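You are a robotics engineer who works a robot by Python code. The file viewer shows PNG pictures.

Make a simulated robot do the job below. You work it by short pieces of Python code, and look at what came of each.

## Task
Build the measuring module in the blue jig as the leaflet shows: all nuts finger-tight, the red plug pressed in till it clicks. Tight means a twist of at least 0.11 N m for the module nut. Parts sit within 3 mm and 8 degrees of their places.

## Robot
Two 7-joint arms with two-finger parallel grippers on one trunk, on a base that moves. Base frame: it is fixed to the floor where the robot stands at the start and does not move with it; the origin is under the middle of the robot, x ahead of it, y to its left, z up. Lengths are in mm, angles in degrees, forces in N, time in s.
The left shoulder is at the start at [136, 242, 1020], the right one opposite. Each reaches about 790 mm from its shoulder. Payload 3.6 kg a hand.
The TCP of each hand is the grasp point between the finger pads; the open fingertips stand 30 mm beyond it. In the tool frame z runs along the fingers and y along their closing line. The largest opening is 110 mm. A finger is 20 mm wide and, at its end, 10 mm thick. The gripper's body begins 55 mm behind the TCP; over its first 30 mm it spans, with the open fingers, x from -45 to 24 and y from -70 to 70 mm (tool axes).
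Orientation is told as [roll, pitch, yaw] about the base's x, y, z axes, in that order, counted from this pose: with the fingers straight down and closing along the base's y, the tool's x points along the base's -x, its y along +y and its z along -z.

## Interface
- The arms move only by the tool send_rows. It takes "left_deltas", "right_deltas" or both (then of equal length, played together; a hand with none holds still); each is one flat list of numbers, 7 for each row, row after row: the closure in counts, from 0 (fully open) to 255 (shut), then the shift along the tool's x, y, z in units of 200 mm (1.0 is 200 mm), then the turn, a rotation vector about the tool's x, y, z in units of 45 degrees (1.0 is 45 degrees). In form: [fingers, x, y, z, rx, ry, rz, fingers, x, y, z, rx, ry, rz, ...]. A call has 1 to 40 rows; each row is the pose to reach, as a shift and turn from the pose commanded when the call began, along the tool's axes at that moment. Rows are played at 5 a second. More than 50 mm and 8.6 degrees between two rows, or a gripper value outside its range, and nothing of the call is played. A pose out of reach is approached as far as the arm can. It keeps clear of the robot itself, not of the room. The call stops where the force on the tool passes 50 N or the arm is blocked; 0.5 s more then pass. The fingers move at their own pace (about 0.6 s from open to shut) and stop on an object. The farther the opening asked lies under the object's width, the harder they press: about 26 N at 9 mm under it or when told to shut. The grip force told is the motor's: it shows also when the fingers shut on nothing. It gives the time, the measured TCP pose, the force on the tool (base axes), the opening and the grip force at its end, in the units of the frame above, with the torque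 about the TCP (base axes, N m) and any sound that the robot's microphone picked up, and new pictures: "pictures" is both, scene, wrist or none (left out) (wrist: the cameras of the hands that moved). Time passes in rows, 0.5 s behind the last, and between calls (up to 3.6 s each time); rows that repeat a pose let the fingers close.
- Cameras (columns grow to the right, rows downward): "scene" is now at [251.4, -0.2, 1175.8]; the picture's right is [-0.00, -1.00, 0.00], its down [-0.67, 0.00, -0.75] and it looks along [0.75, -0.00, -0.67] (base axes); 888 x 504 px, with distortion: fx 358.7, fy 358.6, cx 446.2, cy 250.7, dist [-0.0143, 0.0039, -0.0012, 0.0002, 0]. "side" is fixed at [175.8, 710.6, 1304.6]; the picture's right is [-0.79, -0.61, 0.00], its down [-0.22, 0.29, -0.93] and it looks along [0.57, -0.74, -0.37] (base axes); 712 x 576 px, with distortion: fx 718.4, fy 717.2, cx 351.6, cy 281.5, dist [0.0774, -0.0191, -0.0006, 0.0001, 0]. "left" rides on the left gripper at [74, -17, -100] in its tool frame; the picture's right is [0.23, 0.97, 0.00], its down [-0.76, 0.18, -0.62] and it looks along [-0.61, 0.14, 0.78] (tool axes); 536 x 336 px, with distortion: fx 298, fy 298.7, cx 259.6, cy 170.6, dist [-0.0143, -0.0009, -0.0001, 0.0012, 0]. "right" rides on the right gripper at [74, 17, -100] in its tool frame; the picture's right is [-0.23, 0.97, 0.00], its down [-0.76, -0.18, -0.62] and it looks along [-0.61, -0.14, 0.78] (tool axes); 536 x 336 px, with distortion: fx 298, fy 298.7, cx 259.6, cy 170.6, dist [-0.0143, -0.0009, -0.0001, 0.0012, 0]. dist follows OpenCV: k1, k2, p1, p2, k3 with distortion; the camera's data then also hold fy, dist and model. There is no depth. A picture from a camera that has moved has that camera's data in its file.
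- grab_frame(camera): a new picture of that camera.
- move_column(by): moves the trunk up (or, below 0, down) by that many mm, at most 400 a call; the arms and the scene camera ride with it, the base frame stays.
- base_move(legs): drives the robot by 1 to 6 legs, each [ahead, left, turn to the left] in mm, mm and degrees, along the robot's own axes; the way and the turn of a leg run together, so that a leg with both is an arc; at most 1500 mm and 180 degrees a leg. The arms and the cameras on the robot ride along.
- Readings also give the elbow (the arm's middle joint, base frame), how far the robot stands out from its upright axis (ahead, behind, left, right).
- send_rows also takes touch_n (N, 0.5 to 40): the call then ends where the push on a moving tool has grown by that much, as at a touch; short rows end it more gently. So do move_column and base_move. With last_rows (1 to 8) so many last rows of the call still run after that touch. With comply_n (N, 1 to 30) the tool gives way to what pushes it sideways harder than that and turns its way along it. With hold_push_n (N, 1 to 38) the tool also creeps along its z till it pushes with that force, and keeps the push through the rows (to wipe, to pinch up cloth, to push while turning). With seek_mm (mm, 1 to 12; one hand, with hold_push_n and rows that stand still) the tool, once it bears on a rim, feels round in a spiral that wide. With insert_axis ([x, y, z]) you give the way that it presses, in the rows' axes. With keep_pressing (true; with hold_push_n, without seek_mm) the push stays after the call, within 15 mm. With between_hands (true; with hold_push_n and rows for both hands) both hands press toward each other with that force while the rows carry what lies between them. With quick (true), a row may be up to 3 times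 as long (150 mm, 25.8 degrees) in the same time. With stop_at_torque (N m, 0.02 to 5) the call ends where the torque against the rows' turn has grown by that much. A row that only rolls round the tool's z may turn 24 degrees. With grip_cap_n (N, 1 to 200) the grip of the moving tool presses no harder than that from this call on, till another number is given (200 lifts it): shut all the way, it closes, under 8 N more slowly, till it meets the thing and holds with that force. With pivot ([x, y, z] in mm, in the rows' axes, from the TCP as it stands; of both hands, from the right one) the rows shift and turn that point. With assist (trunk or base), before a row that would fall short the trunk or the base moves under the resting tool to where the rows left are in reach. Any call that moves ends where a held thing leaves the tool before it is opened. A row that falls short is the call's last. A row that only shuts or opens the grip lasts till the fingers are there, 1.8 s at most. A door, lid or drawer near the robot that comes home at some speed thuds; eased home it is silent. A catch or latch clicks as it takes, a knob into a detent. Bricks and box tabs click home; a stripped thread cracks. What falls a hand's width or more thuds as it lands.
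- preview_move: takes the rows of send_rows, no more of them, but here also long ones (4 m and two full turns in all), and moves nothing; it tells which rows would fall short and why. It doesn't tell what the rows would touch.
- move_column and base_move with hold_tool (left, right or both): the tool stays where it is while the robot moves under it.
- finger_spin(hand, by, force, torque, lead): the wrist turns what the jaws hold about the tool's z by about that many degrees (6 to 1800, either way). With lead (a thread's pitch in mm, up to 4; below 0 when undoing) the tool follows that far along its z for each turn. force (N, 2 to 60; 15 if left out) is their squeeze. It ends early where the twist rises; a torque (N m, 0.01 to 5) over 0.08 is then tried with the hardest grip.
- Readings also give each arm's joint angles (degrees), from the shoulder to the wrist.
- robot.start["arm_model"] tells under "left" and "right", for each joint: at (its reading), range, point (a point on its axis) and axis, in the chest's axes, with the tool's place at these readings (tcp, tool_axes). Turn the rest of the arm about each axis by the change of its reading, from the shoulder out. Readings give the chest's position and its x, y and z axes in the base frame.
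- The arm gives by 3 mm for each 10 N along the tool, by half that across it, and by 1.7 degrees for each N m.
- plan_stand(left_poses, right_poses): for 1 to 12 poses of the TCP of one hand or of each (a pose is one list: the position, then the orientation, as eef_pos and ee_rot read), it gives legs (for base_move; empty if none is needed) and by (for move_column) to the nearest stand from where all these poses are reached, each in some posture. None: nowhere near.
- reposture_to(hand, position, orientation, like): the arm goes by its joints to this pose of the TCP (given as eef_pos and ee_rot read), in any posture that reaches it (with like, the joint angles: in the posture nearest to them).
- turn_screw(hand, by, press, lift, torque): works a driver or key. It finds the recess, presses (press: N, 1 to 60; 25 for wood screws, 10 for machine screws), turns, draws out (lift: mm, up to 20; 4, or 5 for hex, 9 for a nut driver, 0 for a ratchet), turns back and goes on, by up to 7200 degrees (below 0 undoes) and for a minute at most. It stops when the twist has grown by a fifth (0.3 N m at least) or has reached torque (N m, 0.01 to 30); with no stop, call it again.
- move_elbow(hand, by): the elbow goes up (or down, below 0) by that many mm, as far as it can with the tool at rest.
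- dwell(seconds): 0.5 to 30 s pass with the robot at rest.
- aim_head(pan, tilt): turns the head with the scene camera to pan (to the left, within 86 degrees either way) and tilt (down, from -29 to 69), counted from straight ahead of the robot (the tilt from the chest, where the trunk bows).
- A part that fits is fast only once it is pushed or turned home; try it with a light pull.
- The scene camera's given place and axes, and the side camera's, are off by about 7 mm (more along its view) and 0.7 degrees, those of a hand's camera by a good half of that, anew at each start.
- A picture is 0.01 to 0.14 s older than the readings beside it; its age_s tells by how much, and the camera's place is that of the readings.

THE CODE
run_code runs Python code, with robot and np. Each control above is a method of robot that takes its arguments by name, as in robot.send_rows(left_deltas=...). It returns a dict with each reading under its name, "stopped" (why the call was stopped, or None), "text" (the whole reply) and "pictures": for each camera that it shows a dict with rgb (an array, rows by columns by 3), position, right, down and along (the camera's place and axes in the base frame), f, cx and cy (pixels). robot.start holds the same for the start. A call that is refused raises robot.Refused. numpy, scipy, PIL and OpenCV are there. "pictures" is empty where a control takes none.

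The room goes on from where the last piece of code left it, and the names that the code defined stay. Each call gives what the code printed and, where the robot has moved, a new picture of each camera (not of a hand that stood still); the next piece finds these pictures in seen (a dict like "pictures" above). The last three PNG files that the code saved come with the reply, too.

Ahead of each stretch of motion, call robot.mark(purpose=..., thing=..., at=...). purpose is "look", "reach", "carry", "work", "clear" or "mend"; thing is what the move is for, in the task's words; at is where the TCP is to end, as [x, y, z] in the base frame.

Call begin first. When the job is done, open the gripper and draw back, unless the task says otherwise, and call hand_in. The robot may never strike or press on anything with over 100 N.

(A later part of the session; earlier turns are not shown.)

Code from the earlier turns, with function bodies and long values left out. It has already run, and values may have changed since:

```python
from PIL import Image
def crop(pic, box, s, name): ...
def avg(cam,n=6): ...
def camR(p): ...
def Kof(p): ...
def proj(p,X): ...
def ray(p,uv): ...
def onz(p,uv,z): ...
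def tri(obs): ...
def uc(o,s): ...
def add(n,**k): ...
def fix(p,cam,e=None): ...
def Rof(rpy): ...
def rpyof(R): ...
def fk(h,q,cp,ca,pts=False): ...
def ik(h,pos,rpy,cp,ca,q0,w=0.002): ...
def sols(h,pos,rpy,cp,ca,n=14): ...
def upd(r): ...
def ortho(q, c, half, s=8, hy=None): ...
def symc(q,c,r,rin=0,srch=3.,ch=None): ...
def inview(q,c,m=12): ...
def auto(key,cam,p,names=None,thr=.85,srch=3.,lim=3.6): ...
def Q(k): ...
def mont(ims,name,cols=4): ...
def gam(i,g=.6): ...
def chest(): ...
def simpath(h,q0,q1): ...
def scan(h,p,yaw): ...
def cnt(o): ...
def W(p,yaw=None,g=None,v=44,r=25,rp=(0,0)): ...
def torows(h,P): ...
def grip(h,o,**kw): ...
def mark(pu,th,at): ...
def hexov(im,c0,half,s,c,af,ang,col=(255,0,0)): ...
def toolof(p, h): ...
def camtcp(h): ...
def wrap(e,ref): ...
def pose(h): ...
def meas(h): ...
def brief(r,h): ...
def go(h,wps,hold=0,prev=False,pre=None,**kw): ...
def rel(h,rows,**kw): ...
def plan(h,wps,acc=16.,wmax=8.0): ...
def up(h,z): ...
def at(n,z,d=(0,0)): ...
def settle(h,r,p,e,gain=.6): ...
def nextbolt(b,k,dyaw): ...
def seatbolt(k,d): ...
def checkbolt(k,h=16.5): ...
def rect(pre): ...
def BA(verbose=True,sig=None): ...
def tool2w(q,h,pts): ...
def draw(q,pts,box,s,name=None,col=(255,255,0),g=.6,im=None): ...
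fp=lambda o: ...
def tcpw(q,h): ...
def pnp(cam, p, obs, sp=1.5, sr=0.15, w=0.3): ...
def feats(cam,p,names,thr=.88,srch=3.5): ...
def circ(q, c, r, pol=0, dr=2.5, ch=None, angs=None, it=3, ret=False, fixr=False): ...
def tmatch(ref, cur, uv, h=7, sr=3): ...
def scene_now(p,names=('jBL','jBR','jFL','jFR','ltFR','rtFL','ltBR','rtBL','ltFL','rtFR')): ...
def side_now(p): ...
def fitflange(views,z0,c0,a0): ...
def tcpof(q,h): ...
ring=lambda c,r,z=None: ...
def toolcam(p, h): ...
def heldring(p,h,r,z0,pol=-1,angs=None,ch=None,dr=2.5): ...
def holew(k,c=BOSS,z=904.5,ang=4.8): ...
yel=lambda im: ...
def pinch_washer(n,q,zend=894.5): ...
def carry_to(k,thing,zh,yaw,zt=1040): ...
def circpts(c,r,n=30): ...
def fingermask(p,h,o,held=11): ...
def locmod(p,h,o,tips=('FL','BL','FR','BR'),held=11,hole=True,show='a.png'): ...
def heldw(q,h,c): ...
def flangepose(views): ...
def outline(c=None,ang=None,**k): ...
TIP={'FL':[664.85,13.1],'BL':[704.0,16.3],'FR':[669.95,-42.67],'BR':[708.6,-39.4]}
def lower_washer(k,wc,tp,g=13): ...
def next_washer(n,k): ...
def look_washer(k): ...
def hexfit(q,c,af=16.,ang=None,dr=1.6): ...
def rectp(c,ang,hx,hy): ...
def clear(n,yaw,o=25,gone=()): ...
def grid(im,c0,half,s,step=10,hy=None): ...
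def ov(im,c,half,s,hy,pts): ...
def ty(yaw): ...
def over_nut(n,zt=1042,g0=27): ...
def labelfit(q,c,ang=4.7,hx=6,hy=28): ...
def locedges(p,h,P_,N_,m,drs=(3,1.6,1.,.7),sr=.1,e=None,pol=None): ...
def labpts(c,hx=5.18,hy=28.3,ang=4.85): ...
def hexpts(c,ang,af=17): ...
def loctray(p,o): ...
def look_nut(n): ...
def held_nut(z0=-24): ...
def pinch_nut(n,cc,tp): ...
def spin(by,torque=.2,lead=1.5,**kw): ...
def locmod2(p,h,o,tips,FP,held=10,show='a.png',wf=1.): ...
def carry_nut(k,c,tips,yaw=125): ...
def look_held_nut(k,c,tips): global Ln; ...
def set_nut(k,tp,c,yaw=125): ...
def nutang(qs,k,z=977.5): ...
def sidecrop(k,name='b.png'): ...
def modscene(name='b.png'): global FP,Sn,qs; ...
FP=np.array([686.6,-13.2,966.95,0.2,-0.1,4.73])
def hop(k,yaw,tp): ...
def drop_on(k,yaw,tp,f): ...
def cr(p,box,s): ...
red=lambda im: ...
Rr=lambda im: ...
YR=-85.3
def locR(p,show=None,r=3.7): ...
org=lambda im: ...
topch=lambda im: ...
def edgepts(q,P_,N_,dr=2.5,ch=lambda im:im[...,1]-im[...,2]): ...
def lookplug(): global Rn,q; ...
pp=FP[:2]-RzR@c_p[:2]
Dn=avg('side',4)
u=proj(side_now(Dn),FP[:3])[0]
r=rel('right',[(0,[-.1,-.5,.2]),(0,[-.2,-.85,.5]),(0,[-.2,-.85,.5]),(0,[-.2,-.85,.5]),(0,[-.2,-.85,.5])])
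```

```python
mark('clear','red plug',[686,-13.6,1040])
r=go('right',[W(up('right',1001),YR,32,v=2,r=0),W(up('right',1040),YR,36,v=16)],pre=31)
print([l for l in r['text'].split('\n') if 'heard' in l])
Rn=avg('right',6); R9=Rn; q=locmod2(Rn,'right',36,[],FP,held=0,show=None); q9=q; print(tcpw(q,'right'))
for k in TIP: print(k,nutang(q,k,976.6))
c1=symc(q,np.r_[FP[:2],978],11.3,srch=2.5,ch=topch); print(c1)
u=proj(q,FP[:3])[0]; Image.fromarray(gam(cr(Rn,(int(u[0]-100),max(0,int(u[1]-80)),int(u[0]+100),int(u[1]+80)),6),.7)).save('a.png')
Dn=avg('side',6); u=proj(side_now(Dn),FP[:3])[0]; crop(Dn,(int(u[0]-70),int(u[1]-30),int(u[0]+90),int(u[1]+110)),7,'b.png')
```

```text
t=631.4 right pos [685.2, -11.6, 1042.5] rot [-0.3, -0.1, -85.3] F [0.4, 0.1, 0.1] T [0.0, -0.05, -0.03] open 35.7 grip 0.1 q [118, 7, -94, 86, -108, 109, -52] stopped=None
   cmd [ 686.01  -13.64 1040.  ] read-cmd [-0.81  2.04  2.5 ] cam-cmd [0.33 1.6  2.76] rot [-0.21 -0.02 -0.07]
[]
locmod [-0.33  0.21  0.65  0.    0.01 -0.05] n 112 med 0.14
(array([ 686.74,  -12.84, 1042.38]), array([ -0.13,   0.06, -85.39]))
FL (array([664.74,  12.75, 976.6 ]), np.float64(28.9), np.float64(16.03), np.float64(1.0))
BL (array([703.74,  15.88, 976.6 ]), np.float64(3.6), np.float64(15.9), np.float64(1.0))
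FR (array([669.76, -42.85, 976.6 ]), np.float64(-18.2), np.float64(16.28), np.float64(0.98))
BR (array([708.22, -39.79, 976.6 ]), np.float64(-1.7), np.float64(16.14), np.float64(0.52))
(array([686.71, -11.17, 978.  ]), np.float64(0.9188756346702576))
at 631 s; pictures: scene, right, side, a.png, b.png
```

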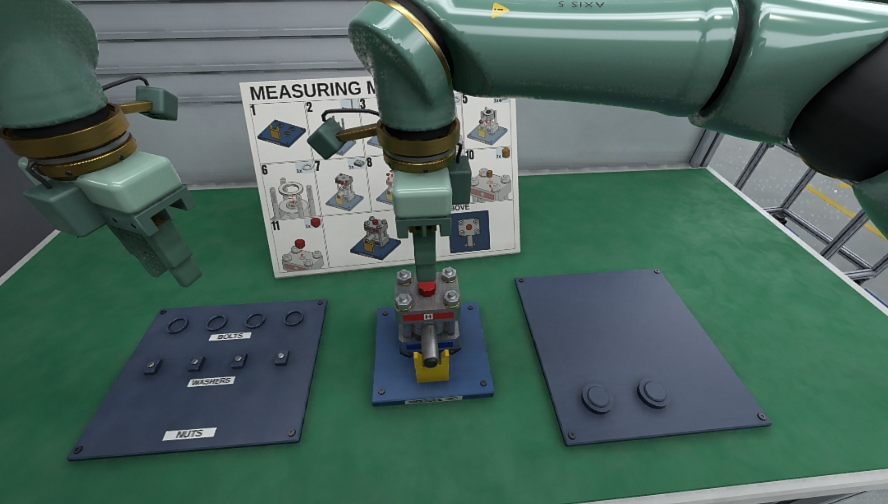

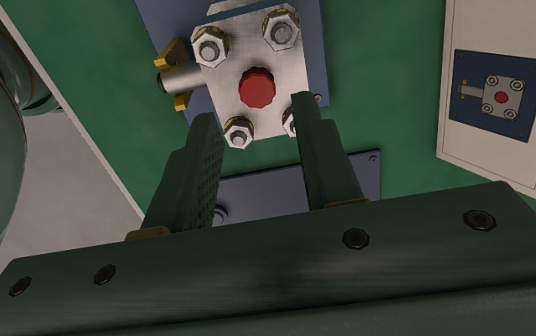

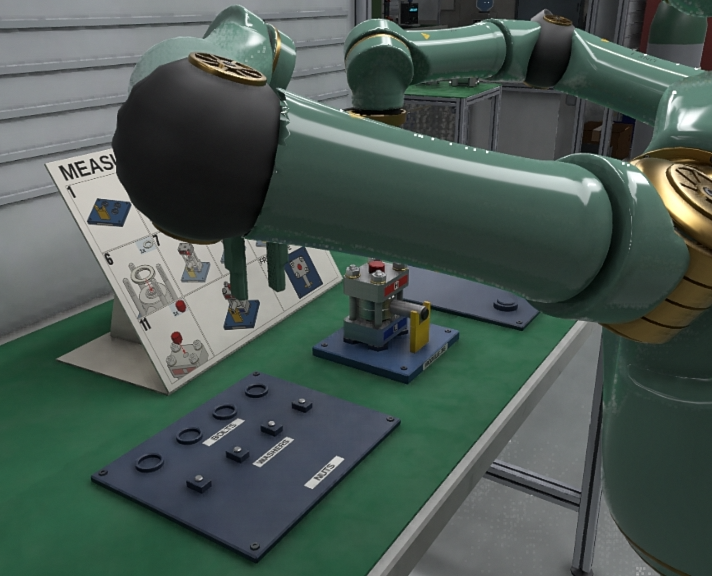

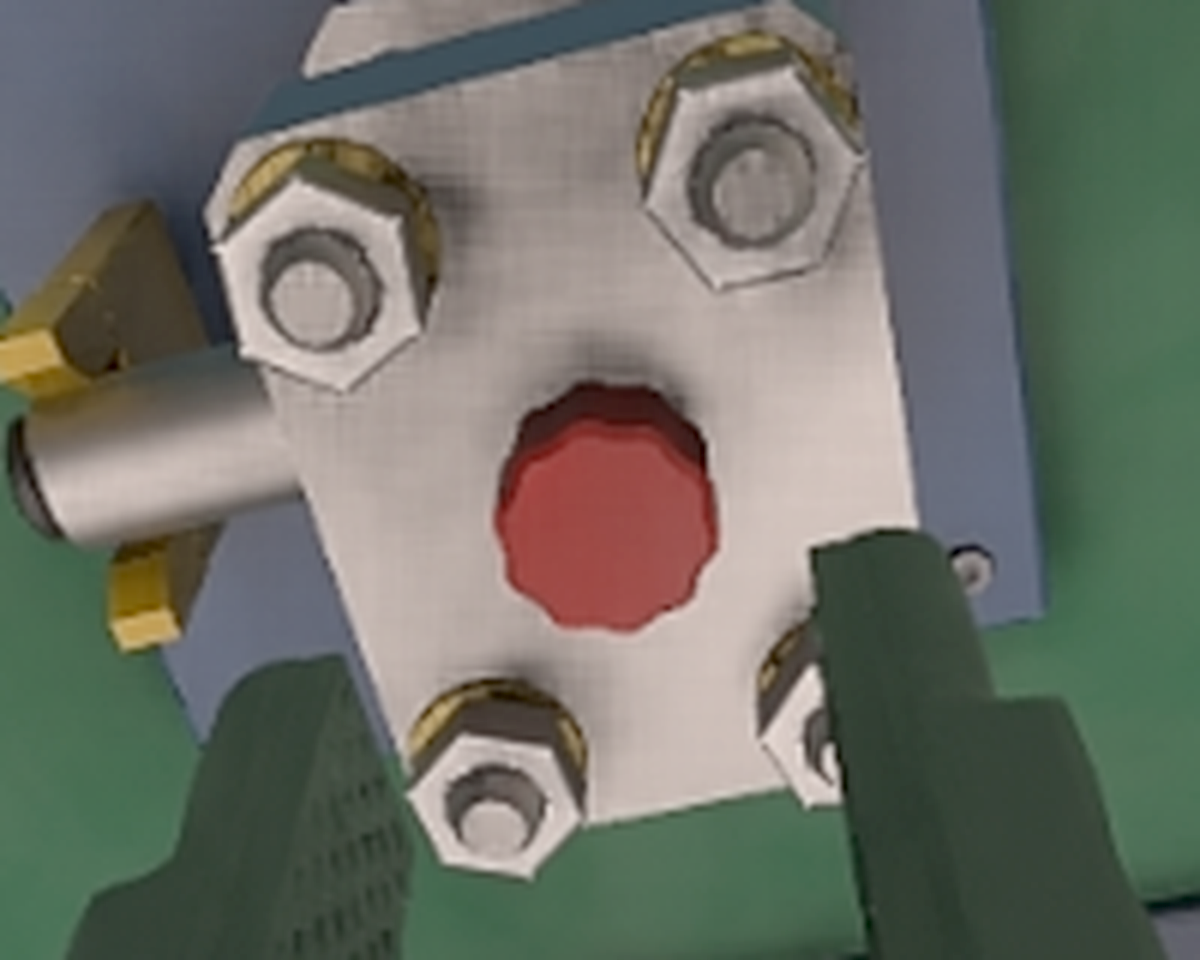

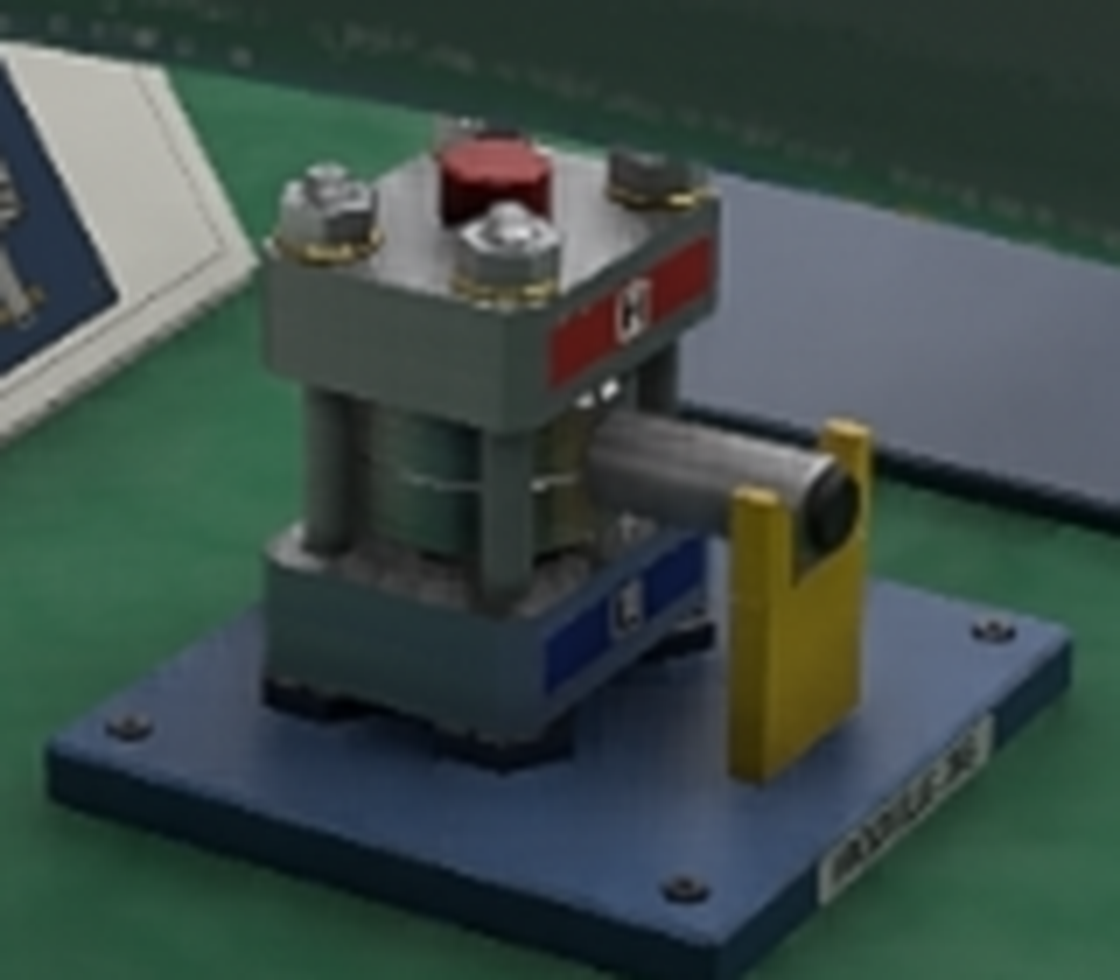

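```python
mark('clear','red plug',[650,-270,1060])
r=go('right',[W([684,-45,1056],YR,40,r=25,v=30),W([650,-270,1060],YR,45)])
Sn=avg('scene',6); qs=fix(Sn,'scene')
# locate the scene camera on the jig and trays
qs=scene_now(Sn); FPn=flangepose([(qs,None)]); print('flange',FPn)
for k in TIP: print(k,nutang(qs,k))
a=circ(q9,np.r_[FP[:2],977],10.7,-1,ch=red,dr=2,angs=YR+np.arange(-80,81,3),fixr=True); b=circ(q9,np.r_[FP[:2],967],10.7,-1,ch=lambda im:-im[...,1],dr=2,angs=YR+np.arange(120,241,3),fixr=True); print('plug top rim',a,'bottom rim',b,'hole',FP[:3])
Image.fromarray(gam(cr(Sn,(355,250,505,415),6),.8)).save('a.png')
Image.fromarray(cr(Sn,(335,195,515,275),6)).save('b.png')
```

```text
t=633.8 right pos [648.9, -271.7, 1061.1] rot [-0.1, 0.2, -85.2] F [0.0, 0.2, 0.1] T [-0.02, -0.01, 0.03] open 44.7 grip 0.1 q [127, 53, -101, 115, -109, 114, -71] stopped=None
   cmd [ 650. -270. 1060.] read-cmd [-1.1 -1.7  1.1] cam-cmd [-0.05 -1.81 -1.11] rot [-0.11  0.23  0.08]
scene refs 7 0.28
flange [686.25 -13.2  967.59  -0.43  -0.16   4.5 ]
FL (array([664.06,  12.35, 977.5 ]), np.float64(29.1), np.float64(16.69), np.float64(1.0))
BL (array([703.19,  15.39, 977.5 ]), np.float64(5.9), np.float64(17.38), np.float64(0.9))
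FR (array([669.03, -43.27, 977.5 ]), np.float64(-18.3), np.float64(16.98), np.float64(0.71))
BR (array([707.76, -40.16, 977.5 ]), np.float64(-4.2), np.float64(17.15), np.float64(0.98))
plug top rim (array([686.48, -13.33, 977.  ]), 10.7, np.float64(0.5740740740740741)) bottom rim (array([686.71, -13.39, 967.  ]), 10.7, np.float64(0.6097560975609756)) hole [686.6  -13.2  966.95]
at 634 s; pictures: scene, right, side, a.png, b.png
```

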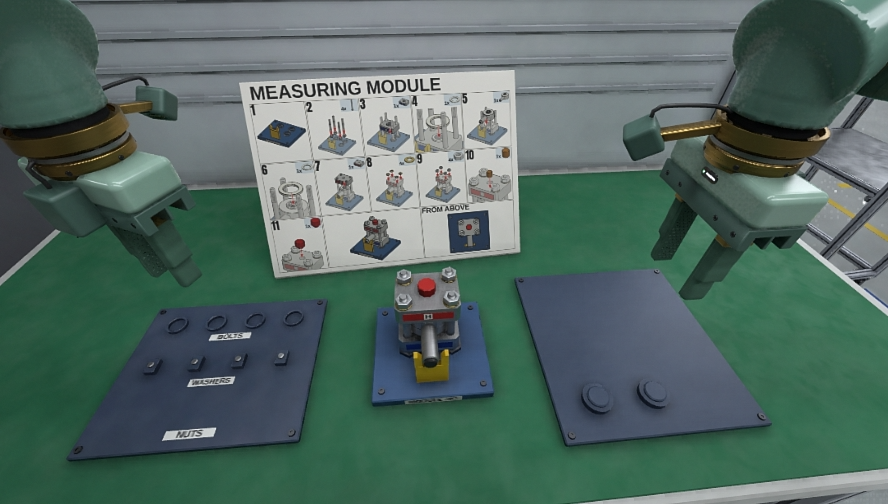

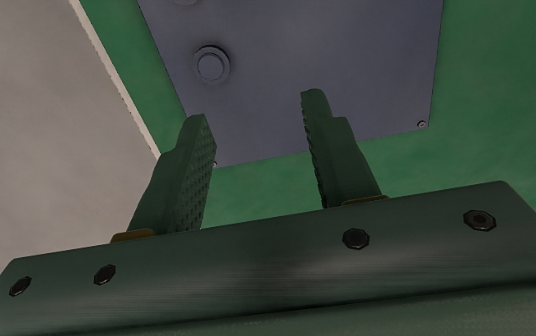

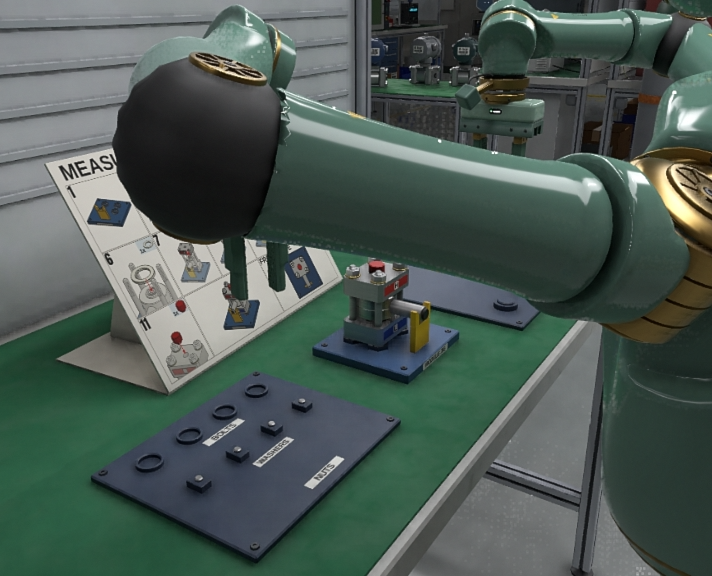

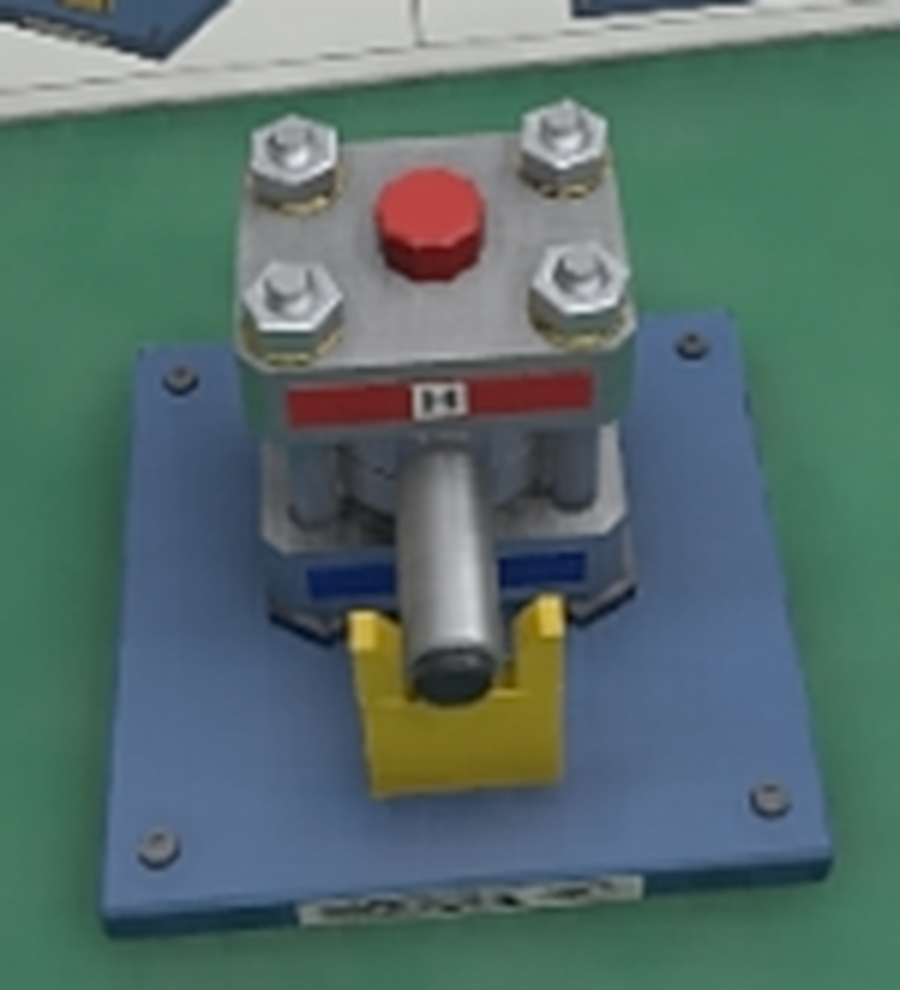

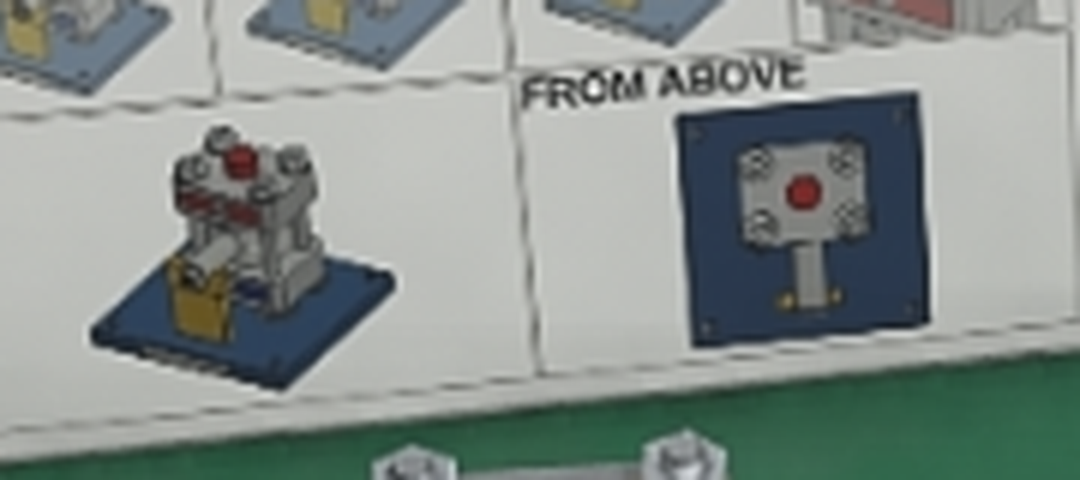

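Request:
hand_in()

```text
Handed in.
```

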